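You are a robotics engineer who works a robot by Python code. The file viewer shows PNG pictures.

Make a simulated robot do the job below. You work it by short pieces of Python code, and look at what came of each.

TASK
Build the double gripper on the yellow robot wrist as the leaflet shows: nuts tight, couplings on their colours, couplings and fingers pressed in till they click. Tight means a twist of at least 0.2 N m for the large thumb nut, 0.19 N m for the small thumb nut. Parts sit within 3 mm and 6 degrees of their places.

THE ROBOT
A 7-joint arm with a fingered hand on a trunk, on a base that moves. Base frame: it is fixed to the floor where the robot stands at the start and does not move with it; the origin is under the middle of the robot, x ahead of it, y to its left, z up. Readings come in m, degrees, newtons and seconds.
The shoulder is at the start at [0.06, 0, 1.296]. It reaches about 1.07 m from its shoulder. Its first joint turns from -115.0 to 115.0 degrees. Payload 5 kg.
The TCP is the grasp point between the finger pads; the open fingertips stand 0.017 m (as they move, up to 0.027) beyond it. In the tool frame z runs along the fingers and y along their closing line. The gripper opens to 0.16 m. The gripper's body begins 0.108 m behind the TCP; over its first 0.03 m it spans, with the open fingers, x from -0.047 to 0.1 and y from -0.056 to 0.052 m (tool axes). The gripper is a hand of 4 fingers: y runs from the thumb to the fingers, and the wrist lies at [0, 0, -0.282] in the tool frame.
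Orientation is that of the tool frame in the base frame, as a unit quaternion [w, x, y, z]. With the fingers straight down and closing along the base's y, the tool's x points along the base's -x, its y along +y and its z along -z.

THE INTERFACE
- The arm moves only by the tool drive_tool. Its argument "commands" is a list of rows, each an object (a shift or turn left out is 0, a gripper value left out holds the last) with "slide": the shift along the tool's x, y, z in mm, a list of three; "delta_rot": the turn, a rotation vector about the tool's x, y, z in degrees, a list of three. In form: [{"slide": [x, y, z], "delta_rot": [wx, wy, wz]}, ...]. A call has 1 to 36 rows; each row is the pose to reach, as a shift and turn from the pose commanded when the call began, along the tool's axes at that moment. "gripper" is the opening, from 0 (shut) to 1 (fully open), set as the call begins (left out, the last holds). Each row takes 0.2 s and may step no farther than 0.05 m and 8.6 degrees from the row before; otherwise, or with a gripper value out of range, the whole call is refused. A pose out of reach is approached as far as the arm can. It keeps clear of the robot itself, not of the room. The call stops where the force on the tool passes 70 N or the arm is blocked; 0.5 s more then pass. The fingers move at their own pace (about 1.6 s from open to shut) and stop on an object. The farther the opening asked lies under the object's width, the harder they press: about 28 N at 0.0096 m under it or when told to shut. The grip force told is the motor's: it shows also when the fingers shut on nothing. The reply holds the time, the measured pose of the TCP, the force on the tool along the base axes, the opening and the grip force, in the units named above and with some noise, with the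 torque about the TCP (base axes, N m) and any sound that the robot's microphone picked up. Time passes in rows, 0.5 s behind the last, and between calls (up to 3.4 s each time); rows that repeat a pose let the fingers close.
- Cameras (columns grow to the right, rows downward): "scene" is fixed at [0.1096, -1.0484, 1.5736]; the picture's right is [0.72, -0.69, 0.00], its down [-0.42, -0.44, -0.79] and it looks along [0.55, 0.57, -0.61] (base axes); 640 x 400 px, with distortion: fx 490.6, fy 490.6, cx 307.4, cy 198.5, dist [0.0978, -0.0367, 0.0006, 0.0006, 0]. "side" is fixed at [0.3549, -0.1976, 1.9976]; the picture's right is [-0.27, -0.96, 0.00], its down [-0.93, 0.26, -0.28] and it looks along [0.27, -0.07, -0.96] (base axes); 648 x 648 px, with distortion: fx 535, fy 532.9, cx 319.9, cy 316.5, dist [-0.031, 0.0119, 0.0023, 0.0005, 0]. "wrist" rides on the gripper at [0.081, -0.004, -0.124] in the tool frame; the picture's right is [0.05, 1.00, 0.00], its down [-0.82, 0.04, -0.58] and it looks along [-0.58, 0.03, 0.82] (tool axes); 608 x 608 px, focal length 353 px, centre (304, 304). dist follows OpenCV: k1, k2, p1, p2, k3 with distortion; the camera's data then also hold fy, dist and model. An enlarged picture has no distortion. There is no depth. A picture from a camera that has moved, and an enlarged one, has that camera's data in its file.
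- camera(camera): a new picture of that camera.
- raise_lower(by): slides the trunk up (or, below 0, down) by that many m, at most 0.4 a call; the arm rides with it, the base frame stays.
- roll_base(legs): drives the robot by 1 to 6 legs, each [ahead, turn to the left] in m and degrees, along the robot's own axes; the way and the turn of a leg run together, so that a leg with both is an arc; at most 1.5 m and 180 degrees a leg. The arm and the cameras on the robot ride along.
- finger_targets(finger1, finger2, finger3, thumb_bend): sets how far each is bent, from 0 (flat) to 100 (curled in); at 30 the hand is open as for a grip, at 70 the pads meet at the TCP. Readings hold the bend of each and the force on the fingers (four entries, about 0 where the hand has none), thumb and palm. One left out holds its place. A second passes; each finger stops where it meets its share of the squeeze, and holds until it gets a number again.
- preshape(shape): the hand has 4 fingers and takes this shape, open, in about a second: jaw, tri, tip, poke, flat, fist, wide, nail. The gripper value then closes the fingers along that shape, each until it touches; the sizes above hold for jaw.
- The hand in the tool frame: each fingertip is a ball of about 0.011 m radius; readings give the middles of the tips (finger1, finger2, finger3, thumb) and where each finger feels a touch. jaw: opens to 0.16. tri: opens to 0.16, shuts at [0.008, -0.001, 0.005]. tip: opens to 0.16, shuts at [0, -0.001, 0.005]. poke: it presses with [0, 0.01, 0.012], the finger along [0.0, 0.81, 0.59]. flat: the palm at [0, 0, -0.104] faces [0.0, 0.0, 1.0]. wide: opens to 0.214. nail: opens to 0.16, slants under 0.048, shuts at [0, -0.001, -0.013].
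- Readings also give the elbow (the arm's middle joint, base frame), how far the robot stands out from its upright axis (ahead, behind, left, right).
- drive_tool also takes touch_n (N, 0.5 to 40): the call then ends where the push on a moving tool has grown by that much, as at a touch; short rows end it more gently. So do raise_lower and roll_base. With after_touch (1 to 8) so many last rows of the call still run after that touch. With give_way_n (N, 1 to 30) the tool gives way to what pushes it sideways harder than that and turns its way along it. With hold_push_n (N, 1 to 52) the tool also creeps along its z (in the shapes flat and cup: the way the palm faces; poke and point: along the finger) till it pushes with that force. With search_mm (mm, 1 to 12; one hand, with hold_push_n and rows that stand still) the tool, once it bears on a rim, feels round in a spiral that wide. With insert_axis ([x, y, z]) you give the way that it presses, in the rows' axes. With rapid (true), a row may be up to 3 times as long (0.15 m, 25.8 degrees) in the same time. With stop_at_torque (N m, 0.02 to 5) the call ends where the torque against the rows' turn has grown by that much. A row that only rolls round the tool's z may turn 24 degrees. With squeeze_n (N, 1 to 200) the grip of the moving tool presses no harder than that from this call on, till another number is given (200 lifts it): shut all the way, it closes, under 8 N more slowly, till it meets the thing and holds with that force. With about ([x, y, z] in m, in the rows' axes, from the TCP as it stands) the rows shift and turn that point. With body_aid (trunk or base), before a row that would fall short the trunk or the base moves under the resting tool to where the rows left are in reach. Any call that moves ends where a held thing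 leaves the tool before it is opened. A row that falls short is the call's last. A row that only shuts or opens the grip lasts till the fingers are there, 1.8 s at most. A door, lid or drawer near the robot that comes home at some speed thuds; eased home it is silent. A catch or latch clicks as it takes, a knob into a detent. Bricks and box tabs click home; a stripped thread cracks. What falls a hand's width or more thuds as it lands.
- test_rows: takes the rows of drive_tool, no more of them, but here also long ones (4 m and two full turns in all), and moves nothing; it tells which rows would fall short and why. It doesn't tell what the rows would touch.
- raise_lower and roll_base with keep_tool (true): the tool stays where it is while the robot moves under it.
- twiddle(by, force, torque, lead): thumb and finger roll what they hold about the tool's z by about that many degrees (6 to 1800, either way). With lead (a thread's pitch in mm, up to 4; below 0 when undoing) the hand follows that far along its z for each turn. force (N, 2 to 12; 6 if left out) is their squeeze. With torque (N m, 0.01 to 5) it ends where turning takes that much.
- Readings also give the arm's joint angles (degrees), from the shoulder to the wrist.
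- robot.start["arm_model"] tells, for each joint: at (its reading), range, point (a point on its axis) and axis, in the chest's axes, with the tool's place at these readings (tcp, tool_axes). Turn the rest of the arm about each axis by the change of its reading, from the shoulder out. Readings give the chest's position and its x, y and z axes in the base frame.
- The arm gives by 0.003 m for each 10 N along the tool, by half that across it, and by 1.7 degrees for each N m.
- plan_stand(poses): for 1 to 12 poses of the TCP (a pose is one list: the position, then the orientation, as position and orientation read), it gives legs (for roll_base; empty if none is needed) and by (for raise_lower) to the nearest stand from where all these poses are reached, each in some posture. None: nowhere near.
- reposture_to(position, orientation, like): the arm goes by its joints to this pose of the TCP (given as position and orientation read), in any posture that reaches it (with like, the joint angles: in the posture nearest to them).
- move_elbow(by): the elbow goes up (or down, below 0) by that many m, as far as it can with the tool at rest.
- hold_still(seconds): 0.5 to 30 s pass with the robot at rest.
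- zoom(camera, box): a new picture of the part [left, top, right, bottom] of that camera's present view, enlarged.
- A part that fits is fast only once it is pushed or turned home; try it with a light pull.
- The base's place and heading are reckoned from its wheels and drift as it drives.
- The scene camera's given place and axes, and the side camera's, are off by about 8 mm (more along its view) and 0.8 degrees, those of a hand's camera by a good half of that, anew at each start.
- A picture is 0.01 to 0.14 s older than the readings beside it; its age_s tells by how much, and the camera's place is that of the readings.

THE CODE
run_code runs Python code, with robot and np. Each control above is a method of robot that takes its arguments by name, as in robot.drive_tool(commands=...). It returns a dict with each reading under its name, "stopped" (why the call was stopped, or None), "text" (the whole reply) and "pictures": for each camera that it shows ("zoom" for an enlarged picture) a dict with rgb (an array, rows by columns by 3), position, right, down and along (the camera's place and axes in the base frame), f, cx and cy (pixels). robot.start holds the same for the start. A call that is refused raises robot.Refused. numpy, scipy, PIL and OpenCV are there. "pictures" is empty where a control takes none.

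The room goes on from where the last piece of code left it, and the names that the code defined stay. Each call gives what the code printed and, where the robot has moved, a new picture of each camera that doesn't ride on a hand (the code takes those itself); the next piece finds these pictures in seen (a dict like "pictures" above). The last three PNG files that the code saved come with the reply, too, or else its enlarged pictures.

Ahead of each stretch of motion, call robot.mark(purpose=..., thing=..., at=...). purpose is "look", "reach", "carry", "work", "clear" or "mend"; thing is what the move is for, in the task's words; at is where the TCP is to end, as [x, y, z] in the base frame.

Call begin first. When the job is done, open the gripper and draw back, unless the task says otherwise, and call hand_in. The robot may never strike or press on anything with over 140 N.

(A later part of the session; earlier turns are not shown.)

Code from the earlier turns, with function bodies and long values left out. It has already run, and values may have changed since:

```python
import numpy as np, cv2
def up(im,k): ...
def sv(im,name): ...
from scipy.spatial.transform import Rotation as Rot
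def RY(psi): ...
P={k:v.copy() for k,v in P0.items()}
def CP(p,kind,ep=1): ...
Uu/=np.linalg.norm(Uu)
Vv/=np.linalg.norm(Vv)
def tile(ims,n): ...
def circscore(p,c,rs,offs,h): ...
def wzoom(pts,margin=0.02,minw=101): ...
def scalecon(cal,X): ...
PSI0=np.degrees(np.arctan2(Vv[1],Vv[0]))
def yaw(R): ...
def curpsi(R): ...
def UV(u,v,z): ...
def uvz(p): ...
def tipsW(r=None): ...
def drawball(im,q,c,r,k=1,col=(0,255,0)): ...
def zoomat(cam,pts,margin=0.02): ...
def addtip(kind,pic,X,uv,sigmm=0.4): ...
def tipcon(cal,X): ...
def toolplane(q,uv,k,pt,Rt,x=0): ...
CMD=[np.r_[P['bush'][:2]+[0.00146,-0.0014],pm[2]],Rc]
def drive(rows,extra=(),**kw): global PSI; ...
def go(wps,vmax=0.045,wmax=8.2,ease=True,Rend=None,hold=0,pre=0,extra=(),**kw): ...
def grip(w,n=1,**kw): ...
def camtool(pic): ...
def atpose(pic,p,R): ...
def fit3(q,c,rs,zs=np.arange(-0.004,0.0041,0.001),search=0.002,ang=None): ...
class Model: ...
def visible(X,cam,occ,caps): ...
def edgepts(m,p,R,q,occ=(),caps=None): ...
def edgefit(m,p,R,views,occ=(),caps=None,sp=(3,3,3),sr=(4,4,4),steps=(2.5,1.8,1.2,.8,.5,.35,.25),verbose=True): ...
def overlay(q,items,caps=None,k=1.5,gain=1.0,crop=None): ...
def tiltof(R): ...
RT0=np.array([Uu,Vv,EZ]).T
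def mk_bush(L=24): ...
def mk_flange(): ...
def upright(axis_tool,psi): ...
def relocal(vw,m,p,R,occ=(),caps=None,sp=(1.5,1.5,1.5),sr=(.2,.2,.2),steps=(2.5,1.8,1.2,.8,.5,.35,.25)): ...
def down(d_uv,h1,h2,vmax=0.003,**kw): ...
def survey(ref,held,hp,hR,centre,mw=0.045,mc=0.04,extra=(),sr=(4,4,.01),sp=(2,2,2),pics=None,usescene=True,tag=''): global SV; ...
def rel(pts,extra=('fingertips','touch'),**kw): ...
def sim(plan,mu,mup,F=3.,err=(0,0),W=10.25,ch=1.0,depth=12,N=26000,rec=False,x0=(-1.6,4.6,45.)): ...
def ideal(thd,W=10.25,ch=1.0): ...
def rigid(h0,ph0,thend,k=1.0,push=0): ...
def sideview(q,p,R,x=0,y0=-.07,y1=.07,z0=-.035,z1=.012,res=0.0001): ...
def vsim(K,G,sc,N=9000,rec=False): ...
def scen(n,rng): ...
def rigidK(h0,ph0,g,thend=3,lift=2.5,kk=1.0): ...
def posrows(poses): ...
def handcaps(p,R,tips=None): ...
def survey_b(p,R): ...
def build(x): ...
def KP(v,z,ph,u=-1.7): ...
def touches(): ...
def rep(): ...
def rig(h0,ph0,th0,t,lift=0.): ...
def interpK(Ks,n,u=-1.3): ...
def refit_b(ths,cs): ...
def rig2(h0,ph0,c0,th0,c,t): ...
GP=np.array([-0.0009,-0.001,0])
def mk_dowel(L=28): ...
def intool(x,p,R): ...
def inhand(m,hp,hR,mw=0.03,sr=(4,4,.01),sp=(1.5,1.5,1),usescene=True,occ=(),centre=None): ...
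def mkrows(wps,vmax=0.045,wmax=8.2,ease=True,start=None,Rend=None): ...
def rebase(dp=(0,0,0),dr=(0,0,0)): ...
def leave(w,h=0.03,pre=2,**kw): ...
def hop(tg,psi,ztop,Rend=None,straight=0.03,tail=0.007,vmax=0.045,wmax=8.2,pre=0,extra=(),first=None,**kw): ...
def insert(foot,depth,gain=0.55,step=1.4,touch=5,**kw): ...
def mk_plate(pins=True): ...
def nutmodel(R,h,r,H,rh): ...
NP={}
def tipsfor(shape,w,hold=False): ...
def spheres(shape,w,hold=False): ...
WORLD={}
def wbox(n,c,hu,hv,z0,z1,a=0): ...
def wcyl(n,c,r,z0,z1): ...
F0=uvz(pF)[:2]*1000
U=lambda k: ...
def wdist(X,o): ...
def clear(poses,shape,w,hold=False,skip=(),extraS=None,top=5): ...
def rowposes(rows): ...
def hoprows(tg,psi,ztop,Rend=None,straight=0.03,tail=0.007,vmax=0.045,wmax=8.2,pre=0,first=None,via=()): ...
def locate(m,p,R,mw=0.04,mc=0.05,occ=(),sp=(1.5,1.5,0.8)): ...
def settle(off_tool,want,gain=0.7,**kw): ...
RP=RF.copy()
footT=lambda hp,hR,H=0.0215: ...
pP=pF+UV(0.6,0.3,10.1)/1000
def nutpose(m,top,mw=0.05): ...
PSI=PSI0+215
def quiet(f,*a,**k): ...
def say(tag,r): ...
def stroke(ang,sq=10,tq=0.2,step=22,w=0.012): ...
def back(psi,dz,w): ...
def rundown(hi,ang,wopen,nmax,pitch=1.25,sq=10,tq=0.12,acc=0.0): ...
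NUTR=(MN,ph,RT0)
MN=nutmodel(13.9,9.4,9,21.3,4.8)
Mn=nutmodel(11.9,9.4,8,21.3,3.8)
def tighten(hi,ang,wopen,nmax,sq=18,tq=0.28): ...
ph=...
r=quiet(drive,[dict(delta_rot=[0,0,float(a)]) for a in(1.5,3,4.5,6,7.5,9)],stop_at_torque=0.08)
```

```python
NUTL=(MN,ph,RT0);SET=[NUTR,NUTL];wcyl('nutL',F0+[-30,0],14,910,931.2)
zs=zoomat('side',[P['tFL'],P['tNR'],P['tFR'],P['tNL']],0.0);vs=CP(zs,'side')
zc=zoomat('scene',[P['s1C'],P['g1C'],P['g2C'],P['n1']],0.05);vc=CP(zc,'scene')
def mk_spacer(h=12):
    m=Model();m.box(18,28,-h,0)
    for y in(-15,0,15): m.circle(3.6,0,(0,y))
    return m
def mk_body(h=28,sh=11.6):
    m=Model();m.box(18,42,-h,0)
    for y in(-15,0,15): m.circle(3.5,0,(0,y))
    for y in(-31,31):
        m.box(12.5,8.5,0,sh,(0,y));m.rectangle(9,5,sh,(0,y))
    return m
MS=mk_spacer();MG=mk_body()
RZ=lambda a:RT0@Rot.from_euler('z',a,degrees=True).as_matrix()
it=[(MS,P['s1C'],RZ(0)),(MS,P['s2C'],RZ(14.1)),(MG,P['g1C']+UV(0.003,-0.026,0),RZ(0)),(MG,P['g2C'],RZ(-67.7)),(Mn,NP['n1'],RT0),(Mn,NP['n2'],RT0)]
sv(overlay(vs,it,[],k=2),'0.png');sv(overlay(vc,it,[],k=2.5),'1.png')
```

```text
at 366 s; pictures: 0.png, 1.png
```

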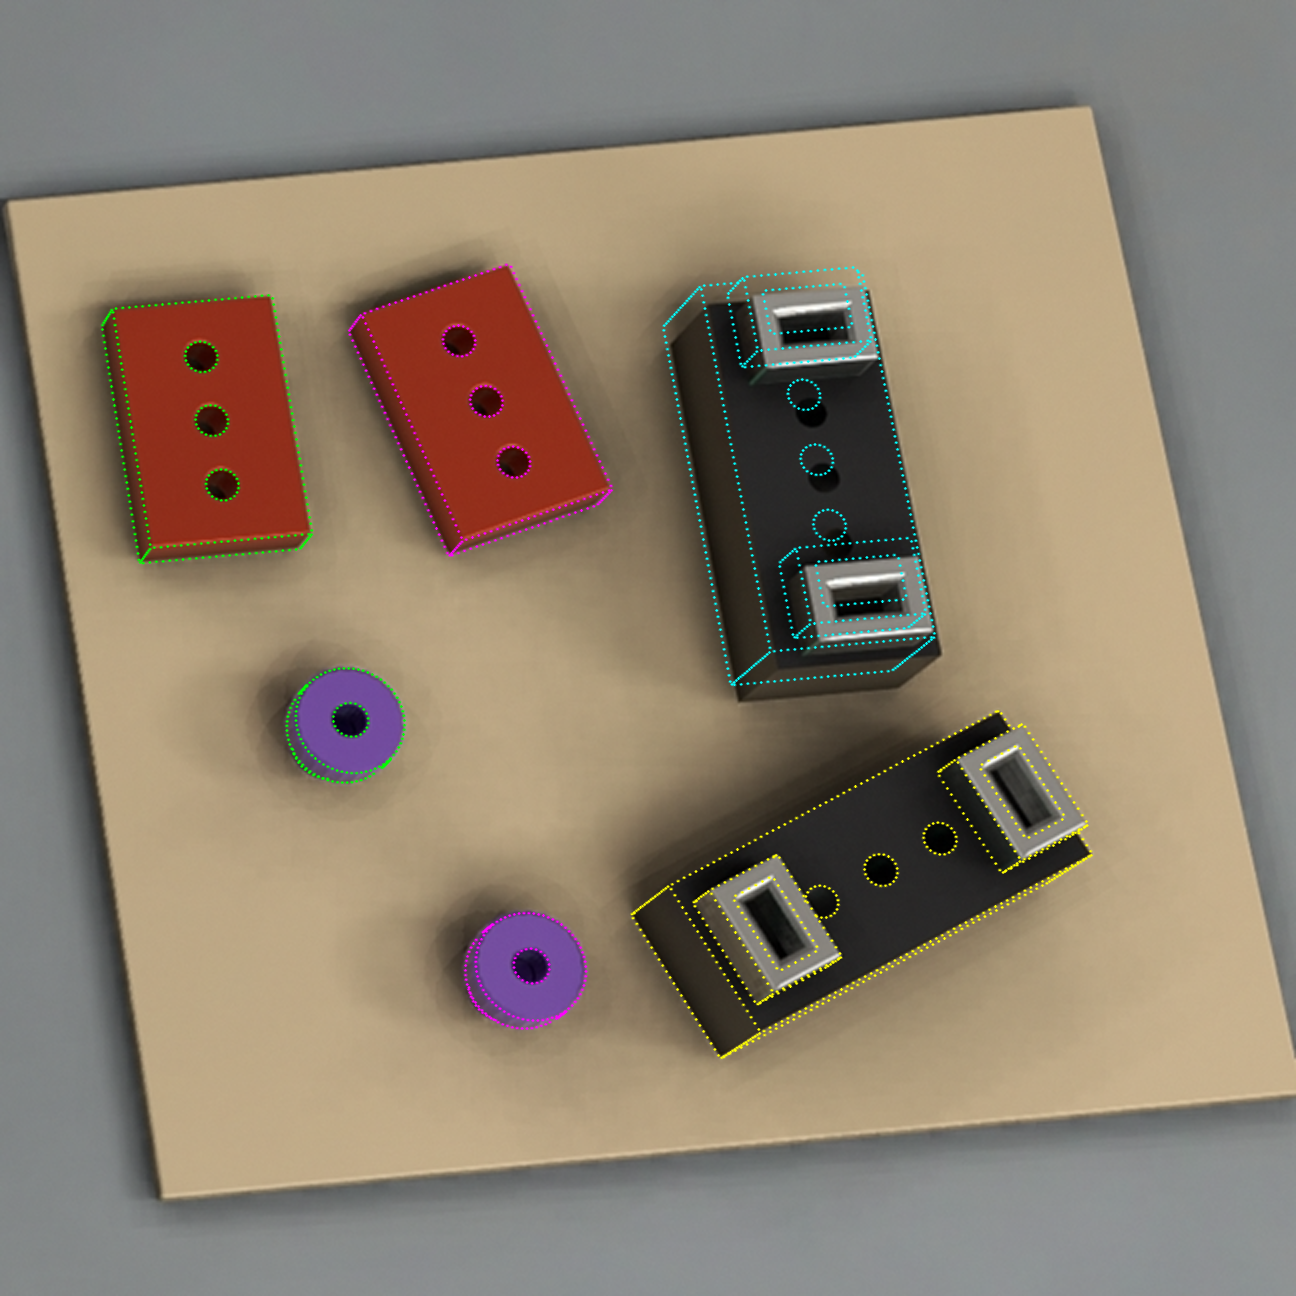

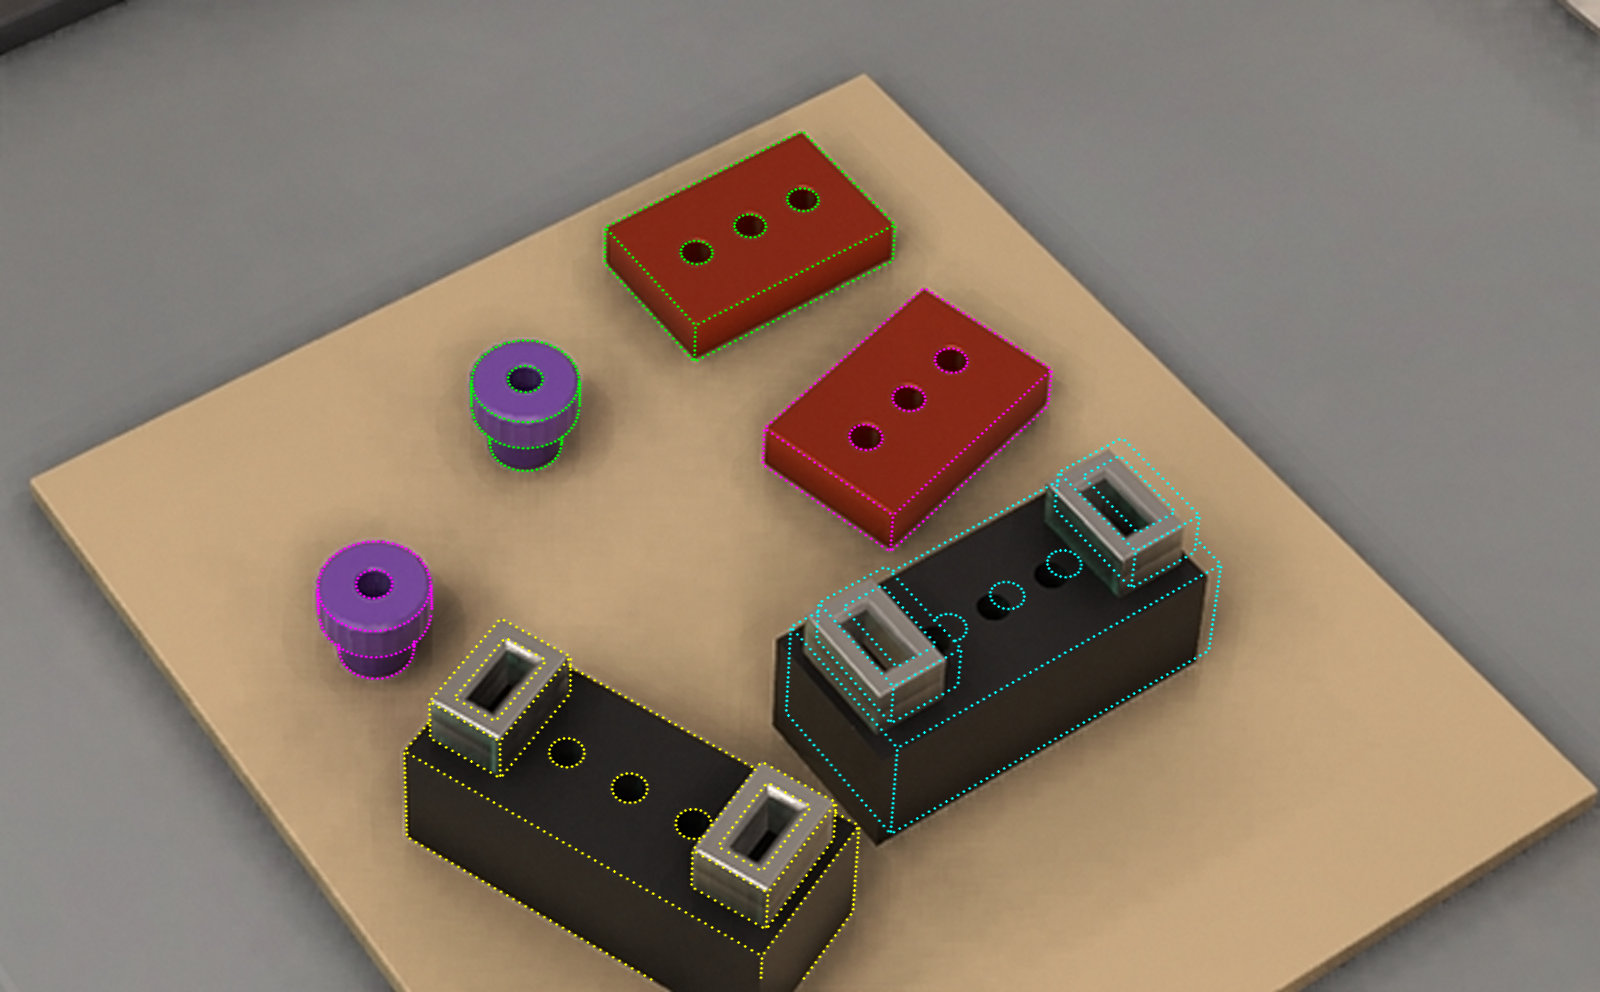

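```python
yawof=lambda R:float(np.degrees(np.arctan2(R[:,0]@Vv,R[:,0]@Uu)))
PT_={}
init=dict(s1=(MS,P['s1C'],RZ(0)),s2=(MS,P['s2C'],RZ(14.1)),g1=(MG,P['g1C']+UV(0.004,-0.030,0),RZ(0)),g2=(MG,P['g2C'],RZ(-67.7)))
for k,(m,p,R) in init.items():
    p,R=edgefit(m,p,R,[vs,vc],[v for kk,v in init.items() if kk!=k],sp=(2,2,1),sr=(.05,.05,2),steps=(1.5,1,.6,.4));PT_[k]=(m,p,R);print(k,(uvz(p)*1000).round(2),round(yawof(R),2))
sv(overlay(vc,list(PT_.values()),[],k=2.5),'1.png')
z3=robot.zoom(camera='side',box=[388,145,498,195])['pictures']['zoom'];sv(up(z3['rgb'],2),'0.png')
```

```text
fit d [-0.03  0.01 -0.11] [-0.01 -0.   -0.07] sd [0.05 0.07 0.11] [0.05 0.05 0.16] n [270, 270] inl 0.71
s1 [448.65 731.35 817.76] -0.07
   fit d [ 0.05  0.03 -0.02] [0.   0.   0.03] sd [0.05 0.07 0.11] [0.05 0.05 0.17] n [270, 270] inl 0.74
s2 [510.15 730.25 817.85] 14.13
   fit d [-0.2  -0.18  0.04] [-0. -0.  0.] sd [0.03 0.04 0.07] [0.05 0.05 0.07] n [616, 586] inl 0.86
g1 [575.29 701.36 834.04] 0.0
   fit d [-0.1  -0.08 -0.  ] [-0.    0.02 -0.08] sd [0.03 0.04 0.08] [0.05 0.05 0.06] n [621, 551] inl 0.76
g2 [570.98 613.56 833.94] -67.78
at 366 s; pictures: 1.png, 0.png
```

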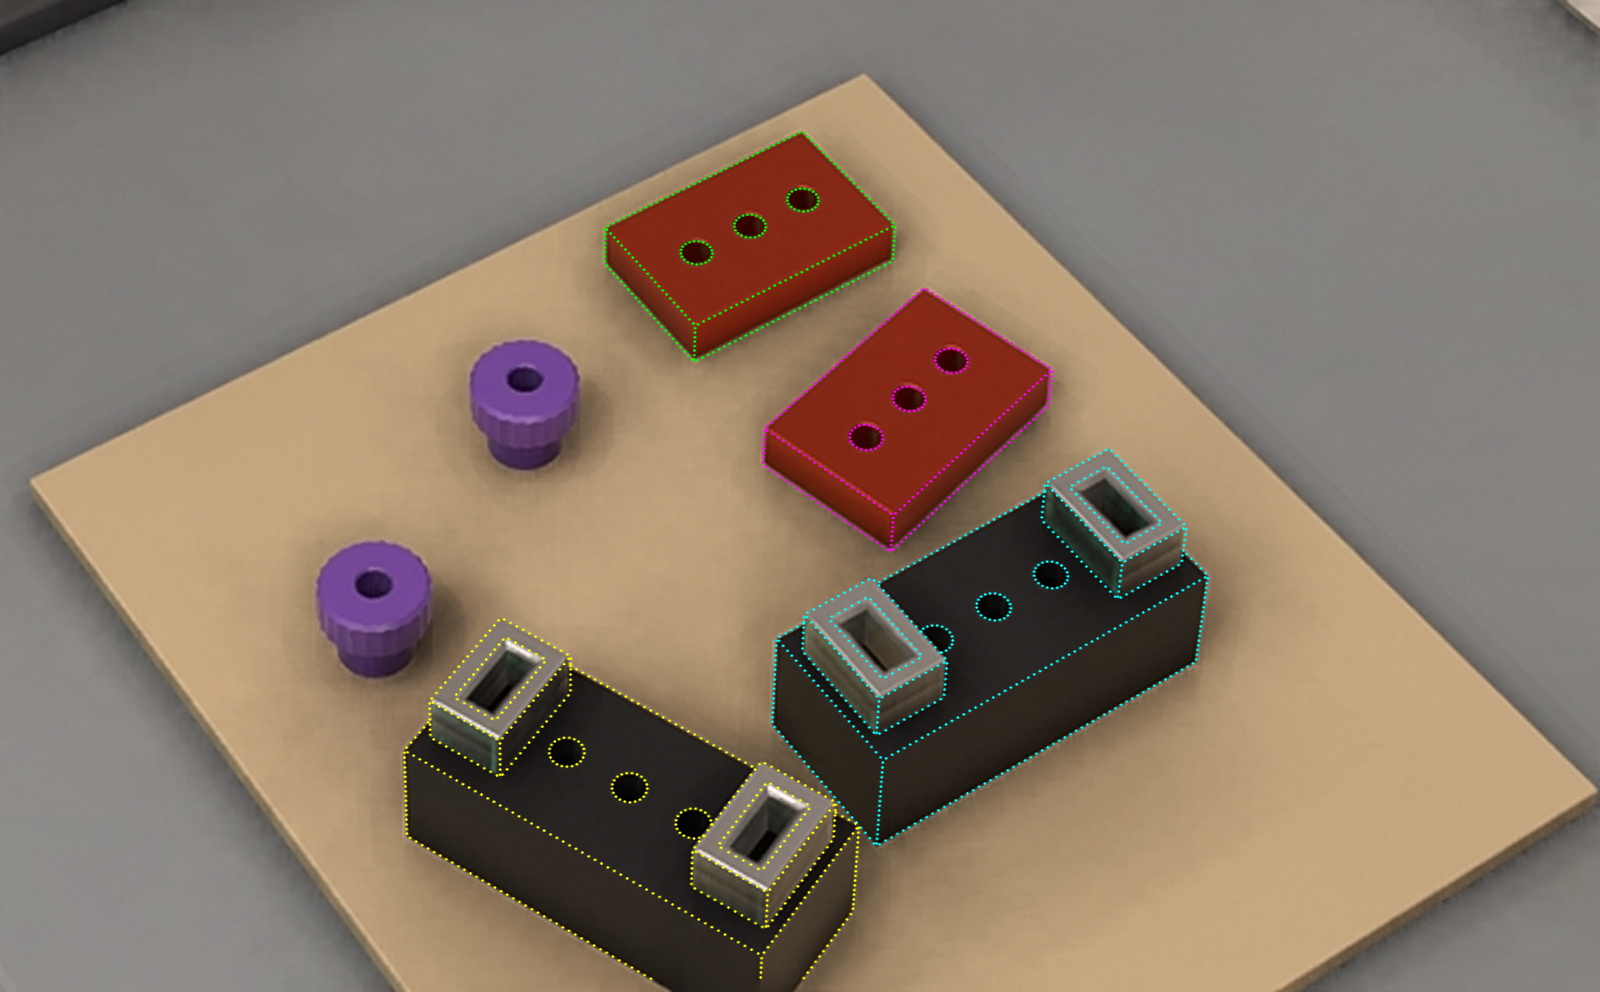

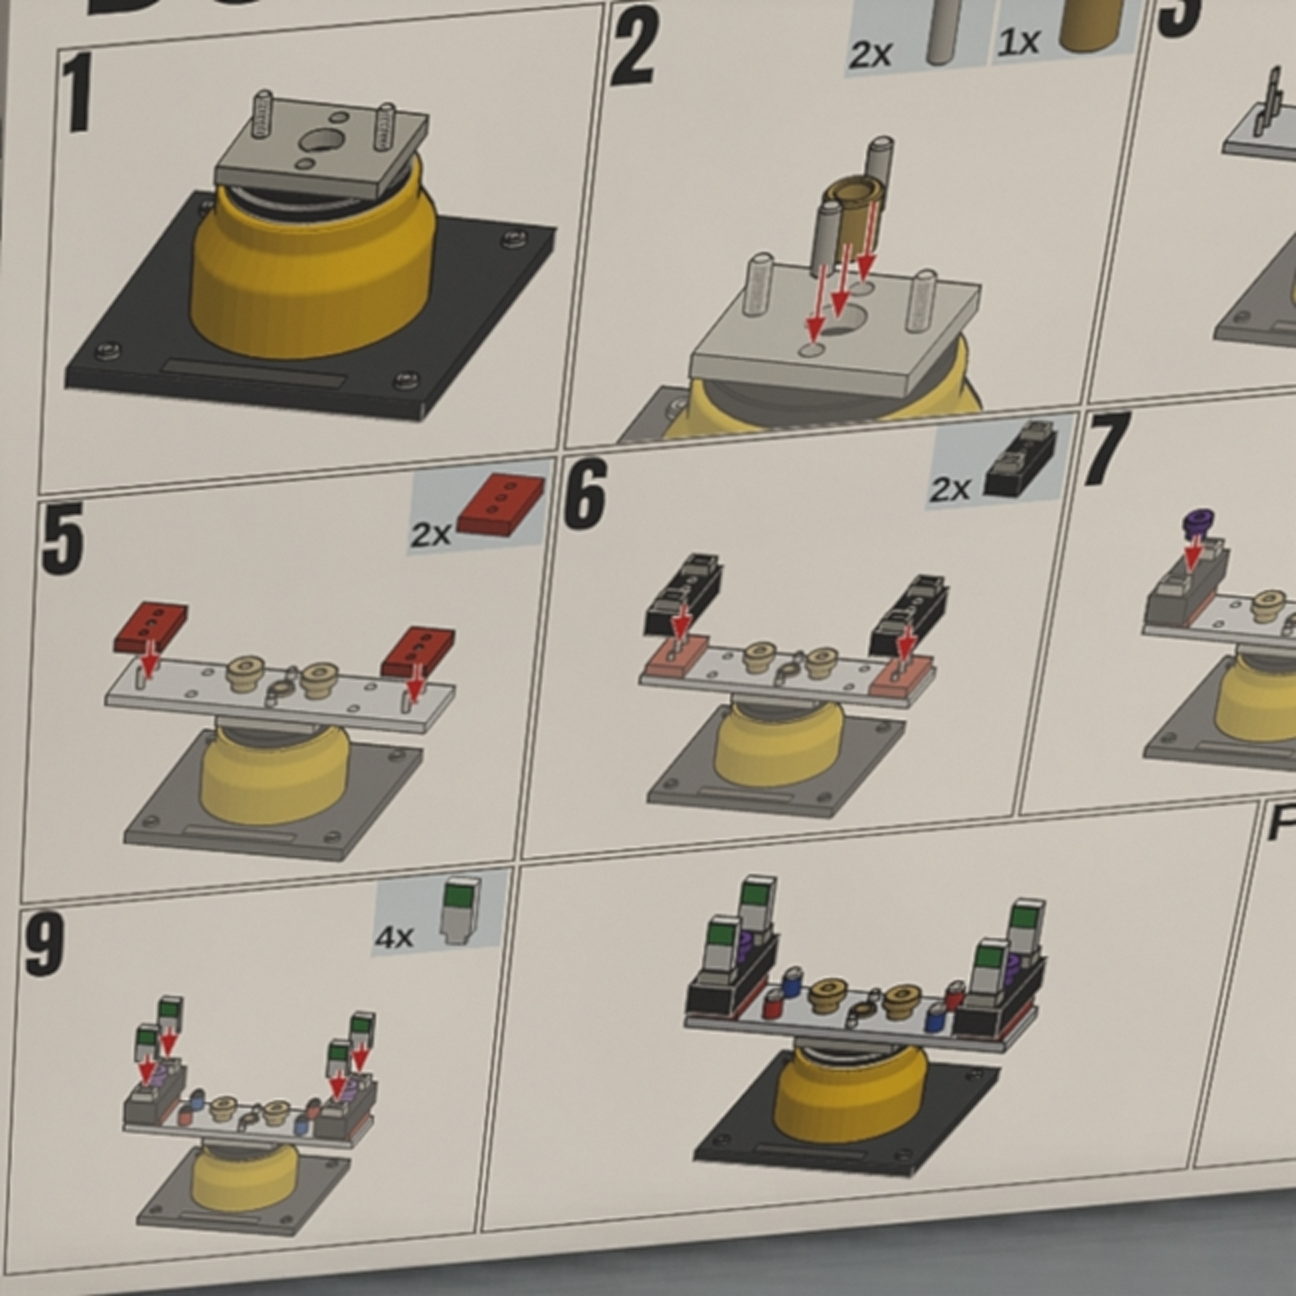

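```python
wbox('tray',(538.7,676.5),125,115,800,806)
def wbody(n,p,R):
    c=uvz(p)*1000;a=yawof(R);wbox(n,c,18,42,c[2]-28,c[2],a)
    for s,t in((1,'sF'),(-1,'sN')): wbox(n+t,uvz(p+R[:,1]*0.031*s)*1000,12.5,8.5,c[2],c[2]+11.6,a)
for k in('g2sL','g2sR'): WORLD.pop(k)
wbody('g1',*PT_['g1'][1:]);wbody('g2',*PT_['g2'][1:])
robot.mark(purpose='clear',thing='large thumb nut',at=[float(x) for x in CMD[0]+[0,0,0.04]])
r=go([(CMD[0]+[0,0,0.04],PSI)],vmax=0.02,pre=1,gripper=0.0315/0.16,Rend=RY(PSI),extra=('touch',))
m,p,R=PT_['s1'];psi=PSI0+270+yawof(R)
tg=np.r_[p[:2],0.8290]-RY(psi)@GP
robot.mark(purpose='reach',thing='spacer',at=[float(x) for x in tg-[0,0,0.004]])
rows=hoprows(tg,psi,1.008)
print(len(rows),clear(rowposes(rows),'tip',0.066,skip=['s1'],top=7),clear([(tg-[0,0,0.004],RY(psi))],'tip',0.066,skip=['s1']))
```

```text
t 368.3 stop None pos [0.6132, -0.2864, 0.9704] F [0.1, -0.7, 0.0] T [0.03, -0.01, 0.01] w 0.0301 gf 0.1 ff [0.0, 0.0, 0.0, 0.0, 0.0, 0.1]
   | joints allow a turn about the tool's z of: [210.0, -250.0]
   rows 6 uvz [167.75 656.38 971.62] meas-cmd uvz [ 0.44 -0.47  0.92] rot [-0.    0.17  0.31] psi-PSI0 227.31 j [-15.0, 33.8, -11.8, 123.0, 9.2, 28.5, 25.0]
16 [('tray', (3.5, 'nail3', 48)), ('n1', (4.6, 'th0', 48)), ('table', (8.5, 'nail3', 48)), ('endstud+1', (25.7, 'nail3', 14)), ('nutL', (31.8, 'f20', 0)), ('s2', (32.2, 'f20', 48)), ('nutR', (33.1, 'f20', 0))] [('tray', (-0.5, 'nail1', 0)), ('n1', (3.4, 'th0', 0)), ('table', (4.5, 'nail1', 0)), ('s2', (32.0, 'f20', 0)), ('plate', (46.0, 'cam', 0))]
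at 368 s; pictures: scene, side
```

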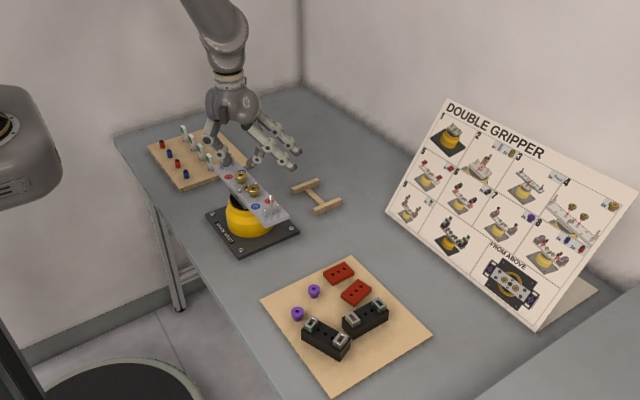

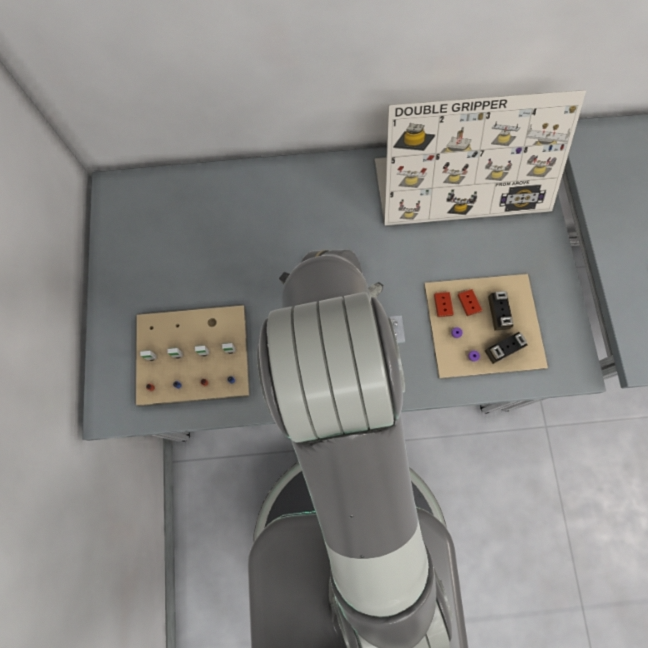

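```python
tg=tg+UV(0,0.0005,0)
rows=hoprows(tg,psi,1.008)
r=drive(rows,('fingertips','touch'),gripper=0.064/0.16)
pt2,Rt2=locate(*PT_['s1'],mw=0.055)
print('yaw in tool',np.degrees(Rot.from_matrix(Rt2@RY(psi).T).as_rotvec()).round(2))
```

```text
t 371.8 stop None pos [0.6367, -0.5752, 0.8273] F [0.2, -0.2, 0.2] T [-0.02, -0.01, 0.01] w 0.063 gf 0.1 ff [0.0, 0.0, 0.1, 0.0, 0.0, 0.0]
   | fingertips: [[0.0297, 0.1246, -0.0152], [0.0002, 0.0419, 0.0061], [-0.0297, 0.1251, -0.0146], [0.0002, -0.0453, 0.0038]]
   | joints allow a turn about the tool's z of: [270.0, -170.0]
   rows 16 uvz [448.46 731.06 828.43] meas-cmd uvz [ 0.7  -1.79 -0.57] rot [0.14 0.2  0.18] psi-PSI0 270.11 j [24.4, 61.9, -1.1, 91.3, -5.0, 31.2, -36.3]
   fit d [ 1.49  0.42 -0.63] [-0.05  0.38  0.03] sd [0.08 0.04 0.15] [0.17 0.15 0.11] n [239] inl 0.69
   part in tool [-2.19 -0.52 11.52] tool-cmd [-1.32 -1.03  0.27]
yaw in tool [-0.22 -0.15  0.16]
at 372 s; pictures: scene, side, 0.png, 1.png
```

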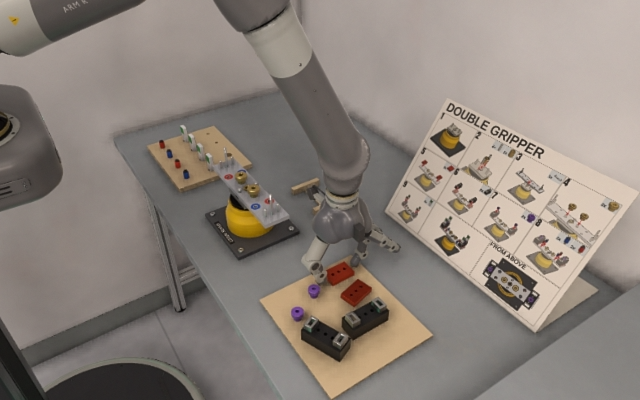

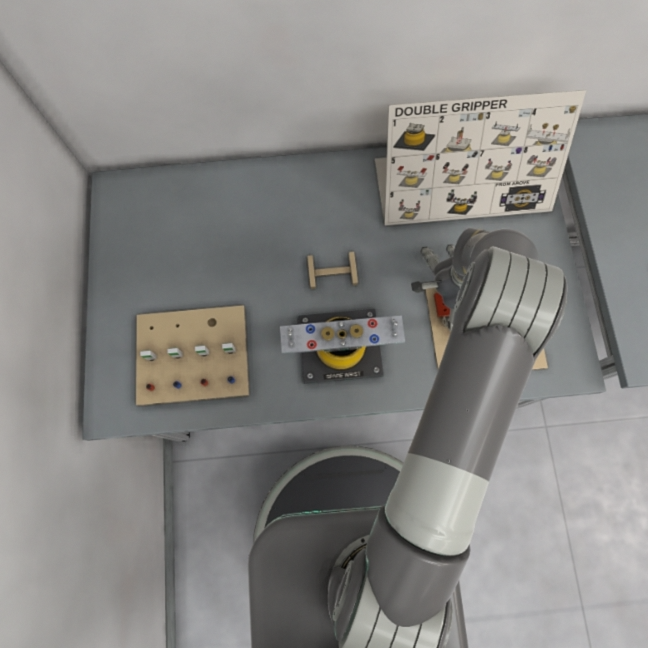

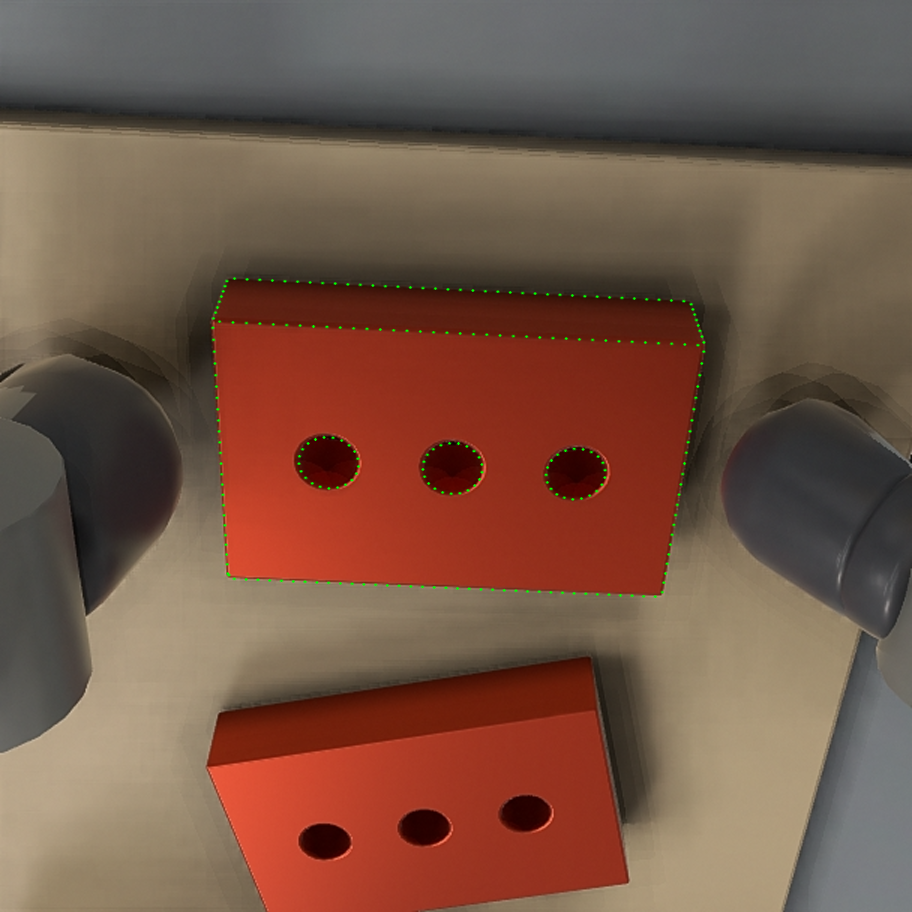

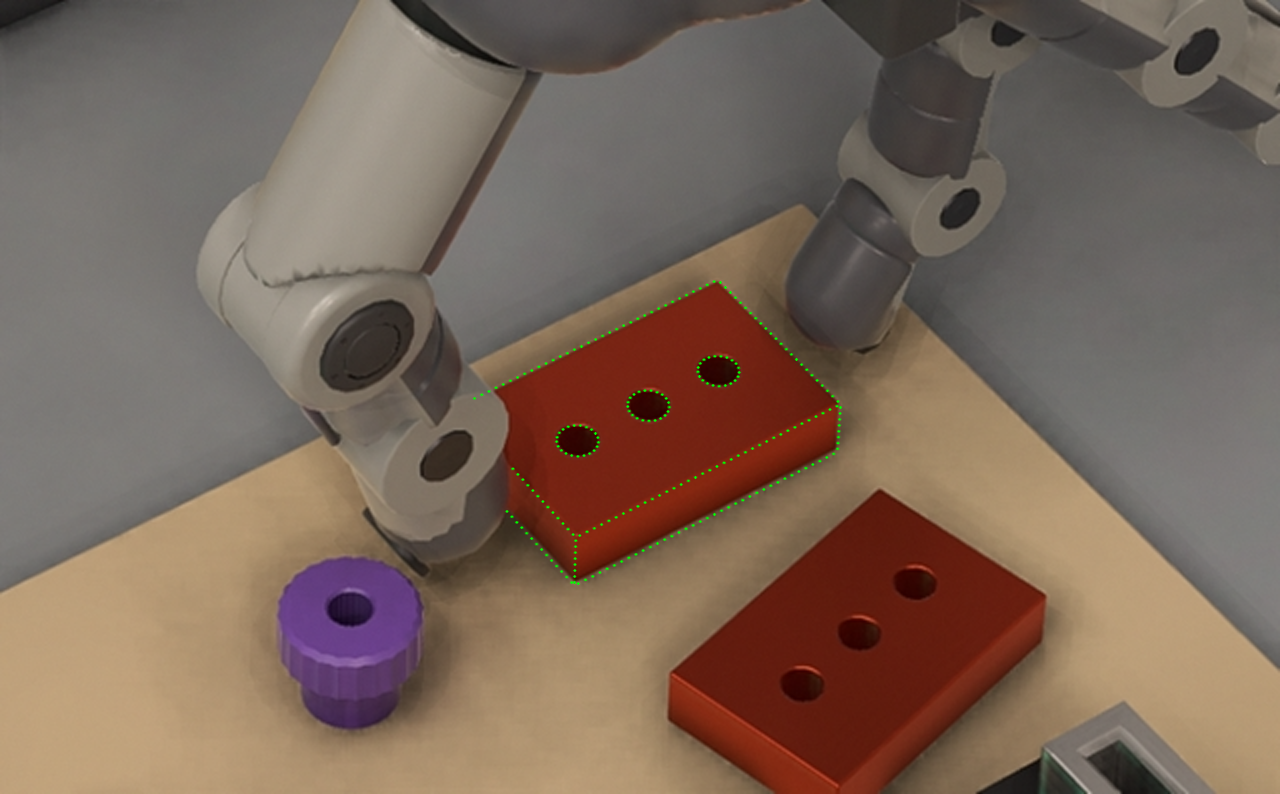

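```python
r=rel([(0.6,0.1,-1.8),(0.9,0.2,-3.4),(0.9,0.2,-4.6),(0.9,0.2,-5.6),(0.9,0.2,-6.6),(0.9,0.2,-7.6)],touch_n=7)
r=grip(0.04,squeeze_n=10)
m,p,R=PT_['s1']
hp=np.array([-1,-0.6,6.5])/1000;hR=CMD[1].T@R
hp,hR=inhand(MS,hp,hR,mw=0.05,sr=(2,2,2))
```

```text
t 373.2 stop stopped in row 5: the force on the tool changed by as much as was asked; the commanded pose now lies on the row's line, as far along as the tool got pos [0.6367, -0.5748, 0.8247] F [0.6, -0.1, 0.3] T [0.0, 0.03, 0.01] w 0.0644 gf 0.1 ff [0.0, 0.2, 0.0, 0.0, 0.4, 0.0]
   | fingertips: [[0.0297, 0.1246, -0.0152], [0.0004, 0.0434, 0.0066], [-0.0297, 0.1251, -0.0146], [0.0002, -0.0453, 0.0038]]
   | touch: [-, -, -, [-0.0078, -0.0496, 0.0181]]
   | joints allow a turn about the tool's z of: [270.0, -170.0]
   | stopped in row 5: the force on the tool changed by as much as was asked; the commanded pose now lies on the row's line, as far along as the tool got
   rows 6 uvz [447.96 731.14 825.75] meas-cmd uvz [-0.62 -1.89 -0.23] rot [0.29 0.12 0.17] psi-PSI0 270.1 j [24.5, 62.2, -1.0, 91.3, -4.8, 30.5, -36.2]
   cmd moved [ 0.83  0.18 -3.02] reading uvz [447.8 731.6 824.7]
t 373.9 stop None pos [0.6358, -0.5748, 0.8244] F [-0.3, -0.4, 0.4] T [0.02, 0.06, -0.01] w 0.0524 gf 9.6 ff [0.1, 5.3, 0.0, 0.0, 5.0, 0.0]
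   | mean force: [0.13, -0.23, 0.71]
   | fingertips: [[0.0303, 0.1207, -0.0108], [0.0002, 0.0364, 0.0056], [-0.0301, 0.1207, -0.012], [0.0003, -0.0387, 0.0038]]
   | touch: [-, [0.0004, 0.028, 0.006], -, [0.0003, -0.0287, 0.0067]]
   | joints allow a turn about the tool's z of: [270.0, -170.0]
   rows 1 uvz [446.89 730.96 824.68] meas-cmd uvz [-1.69 -2.07 -1.3 ] rot [-0.03  0.44  0.29] psi-PSI0 270.22 j [24.6, 62.3, -1.0, 91.0, -5.0, 31.2, -36.4]
   fit d [ 1.28  0.28 -1.66] [-0.13  0.74 -0.23] sd [0.09 0.04 0.17] [0.36 0.19 0.2 ] n [214] inl 0.74
   fit d [-2.35 -0.15  0.17] [-0. -0.  0.] sd [0.59 0.49 0.84] [0.01 0.01 0.01] n [213] inl 0.6
   fit d [ 1.32  0.33 -1.68] [-0.11 -0.2  -0.04] sd [0.03 0.04 0.06] [0.19 0.17 0.11] n [214, 216] inl 0.68
   fit d [-0.58  0.45 -0.76] [ 0. -0.  0.] sd [0.59 0.48 0.83] [0.01 0.01 0.01] n [216] inl 0.6
   fit d [ 1.34  0.35 -1.73] [ 0.   -0.03  0.  ] sd [0.03 0.04 0.06] [0.19 0.17 0.11] n [214, 216] inl 0.7
   in tool [-2.32 -0.26  8.24] axis in tool deg [-0.5   0.24] tilt uv [0.94 0.27]
at 374 s; pictures: scene, side, 0.png, 1.png
```

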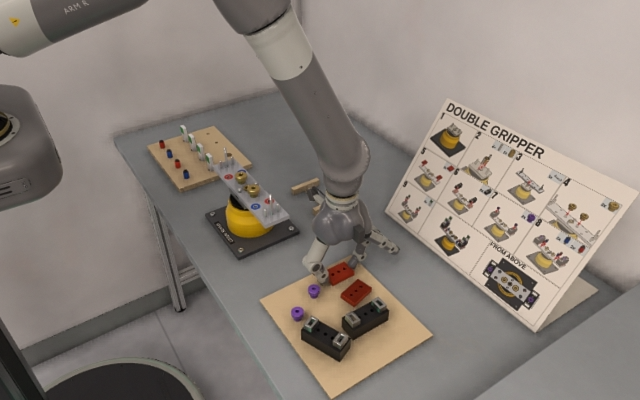

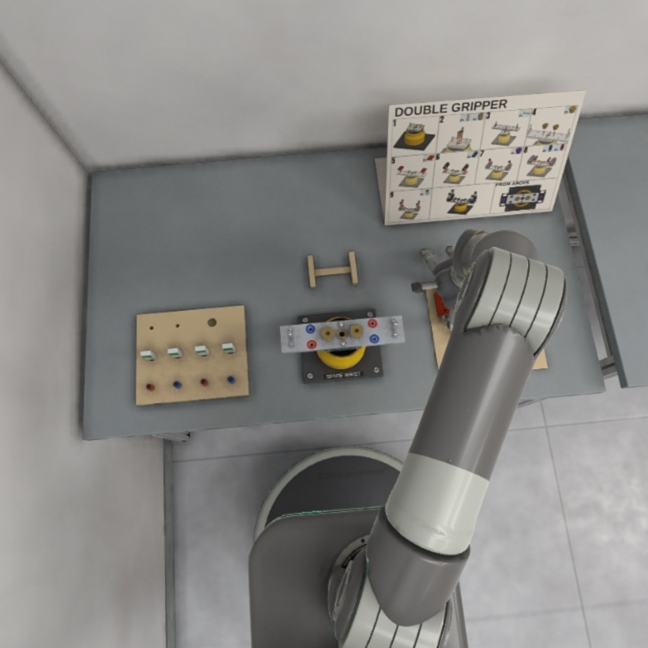

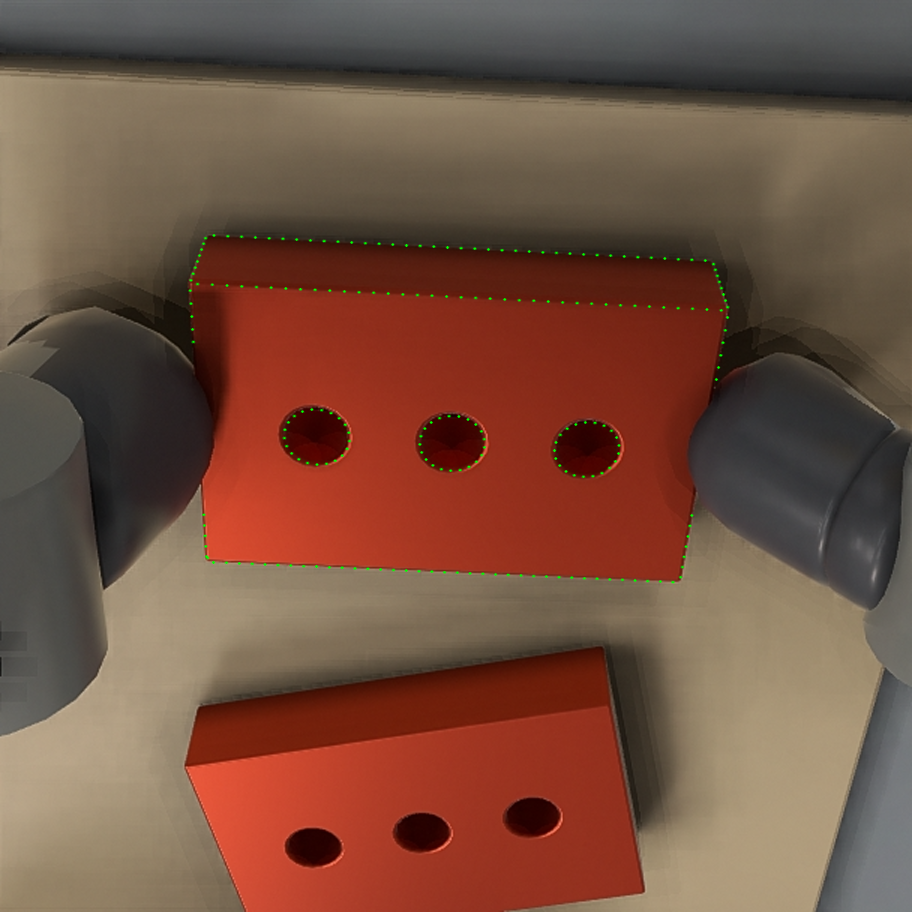

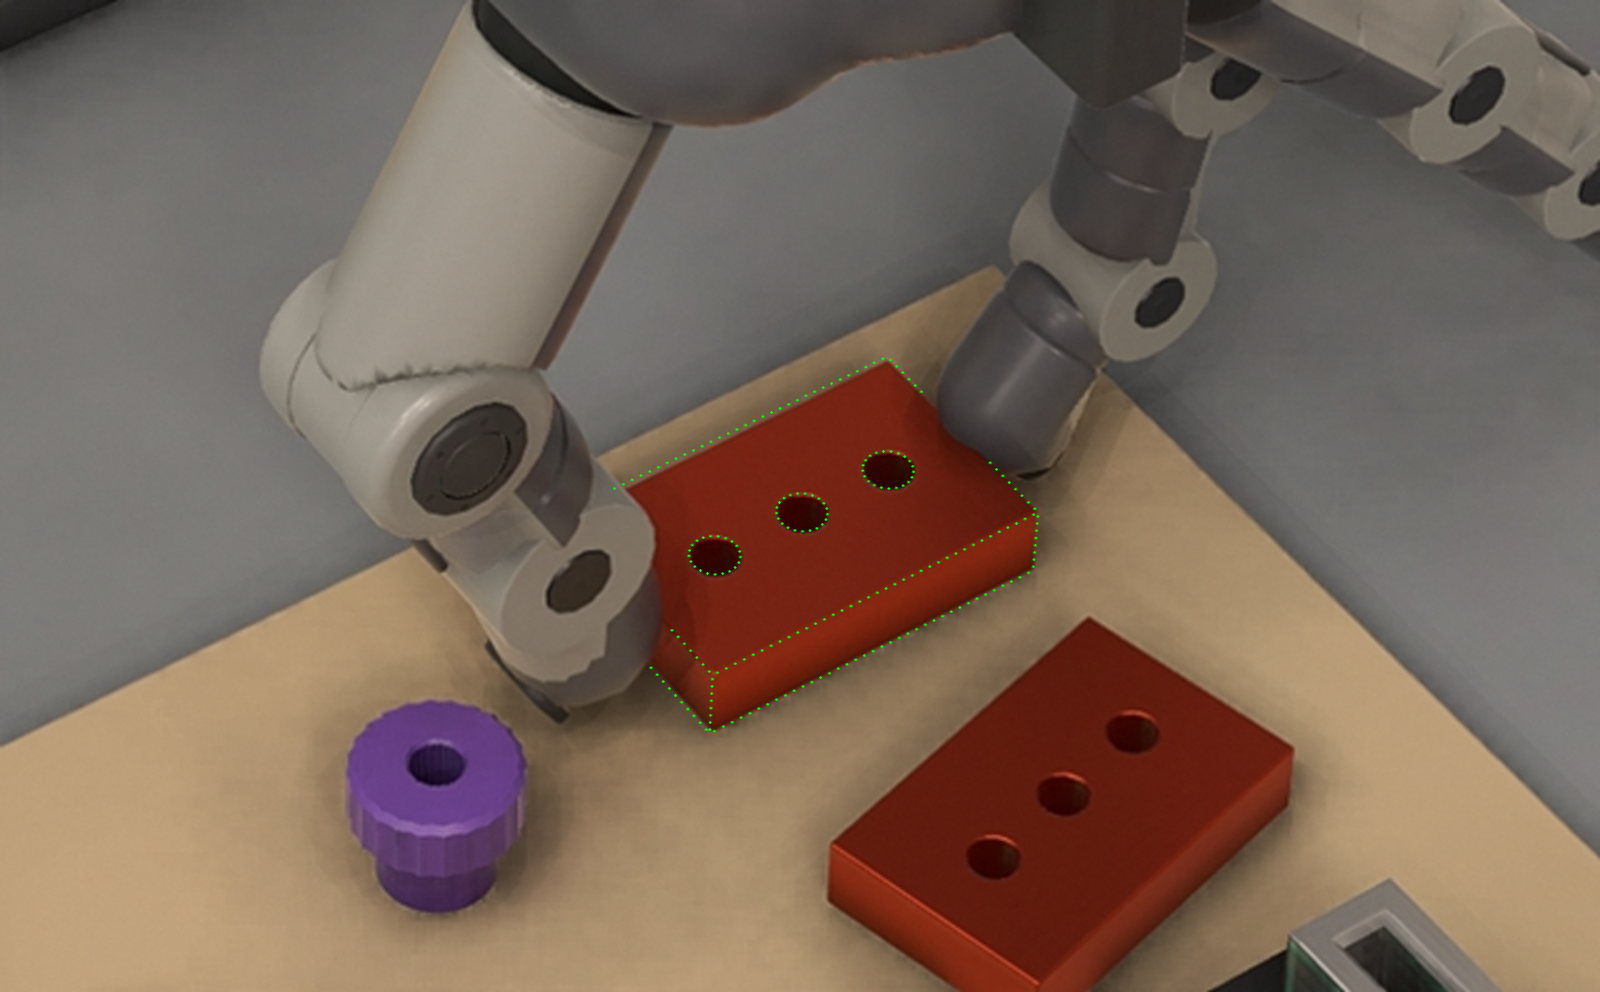

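```python
seatL=pP+RP@[-0.108,0,0];seatR=pP+RP@[0.108,0,0]
robot.mark(purpose='carry',thing='spacer',at=[float(x) for x in seatL+[0,0,0.019]])
r=rel([(0,0,3),(0,0,9),(0,0,17),(0,0,24)])
hp2,hR2=inhand(MS,hp,hR,mw=0.05,sr=(3,3,2))
```

```text
t 375.1 stop None pos [0.6362, -0.577, 0.8483] F [0.5, -0.7, -1.4] T [-0.01, 0.03, 0.03] w 0.051 gf 9.8 ff [0.1, 8.6, 0.1, 0.0, 8.2, 0.0]
   | fingertips: [[0.0296, 0.0955, 0.0037], [0.0002, 0.0364, 0.0056], [-0.0299, 0.0975, 0.0038], [0.0006, -0.038, 0.0038]]
   | touch: [-, [0.0003, 0.0278, 0.0067], -, [0.0003, -0.0281, 0.0079]]
   | joints allow a turn about the tool's z of: [270.0, -170.0]
   rows 4 uvz [449.24 729.25 850.37] meas-cmd uvz [ 0.66 -3.78  0.39] rot [-0.06  0.38  0.13] psi-PSI0 270.06 j [24.7, 59.4, -1.1, 92.4, -5.5, 33.1, -37.0]
   cmd moved [-0. -0. 24.] reading uvz [450.1 731.5 848.3]
   fit d [ 0.15  0.18 -0.6 ] [1.1  0.43 0.29] sd [0.08 0.04 0.15] [0.36 0.18 0.19] n [215] inl 0.77
   fit d [-1.92 -0.08 -0.55] [-0. -0.  0.] sd [0.6  0.47 0.83] [0.01 0.01 0.01] n [214] inl 0.5
   fit d [ 0.17  0.18 -0.63] [-0.14 -0.11 -0.05] sd [0.03 0.03 0.06] [0.18 0.16 0.1 ] n [215, 217] inl 0.62
   fit d [-0.69  0.54 -0.95] [-0. -0.  0.] sd [0.59 0.47 0.82] [0.01 0.01 0.01] n [217] inl 0.48
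   fit d [ 0.16  0.18 -0.63] [0.02 0.01 0.  ] sd [0.03 0.03 0.05] [0.18 0.16 0.1 ] n [215, 217] inl 0.62
   in tool [-2.48 -0.08  8.87] axis in tool deg [-0.82 -0.74] tilt uv [ 1.19 -0.68]
at 375 s; pictures: scene, side, 0.png, 1.png
```

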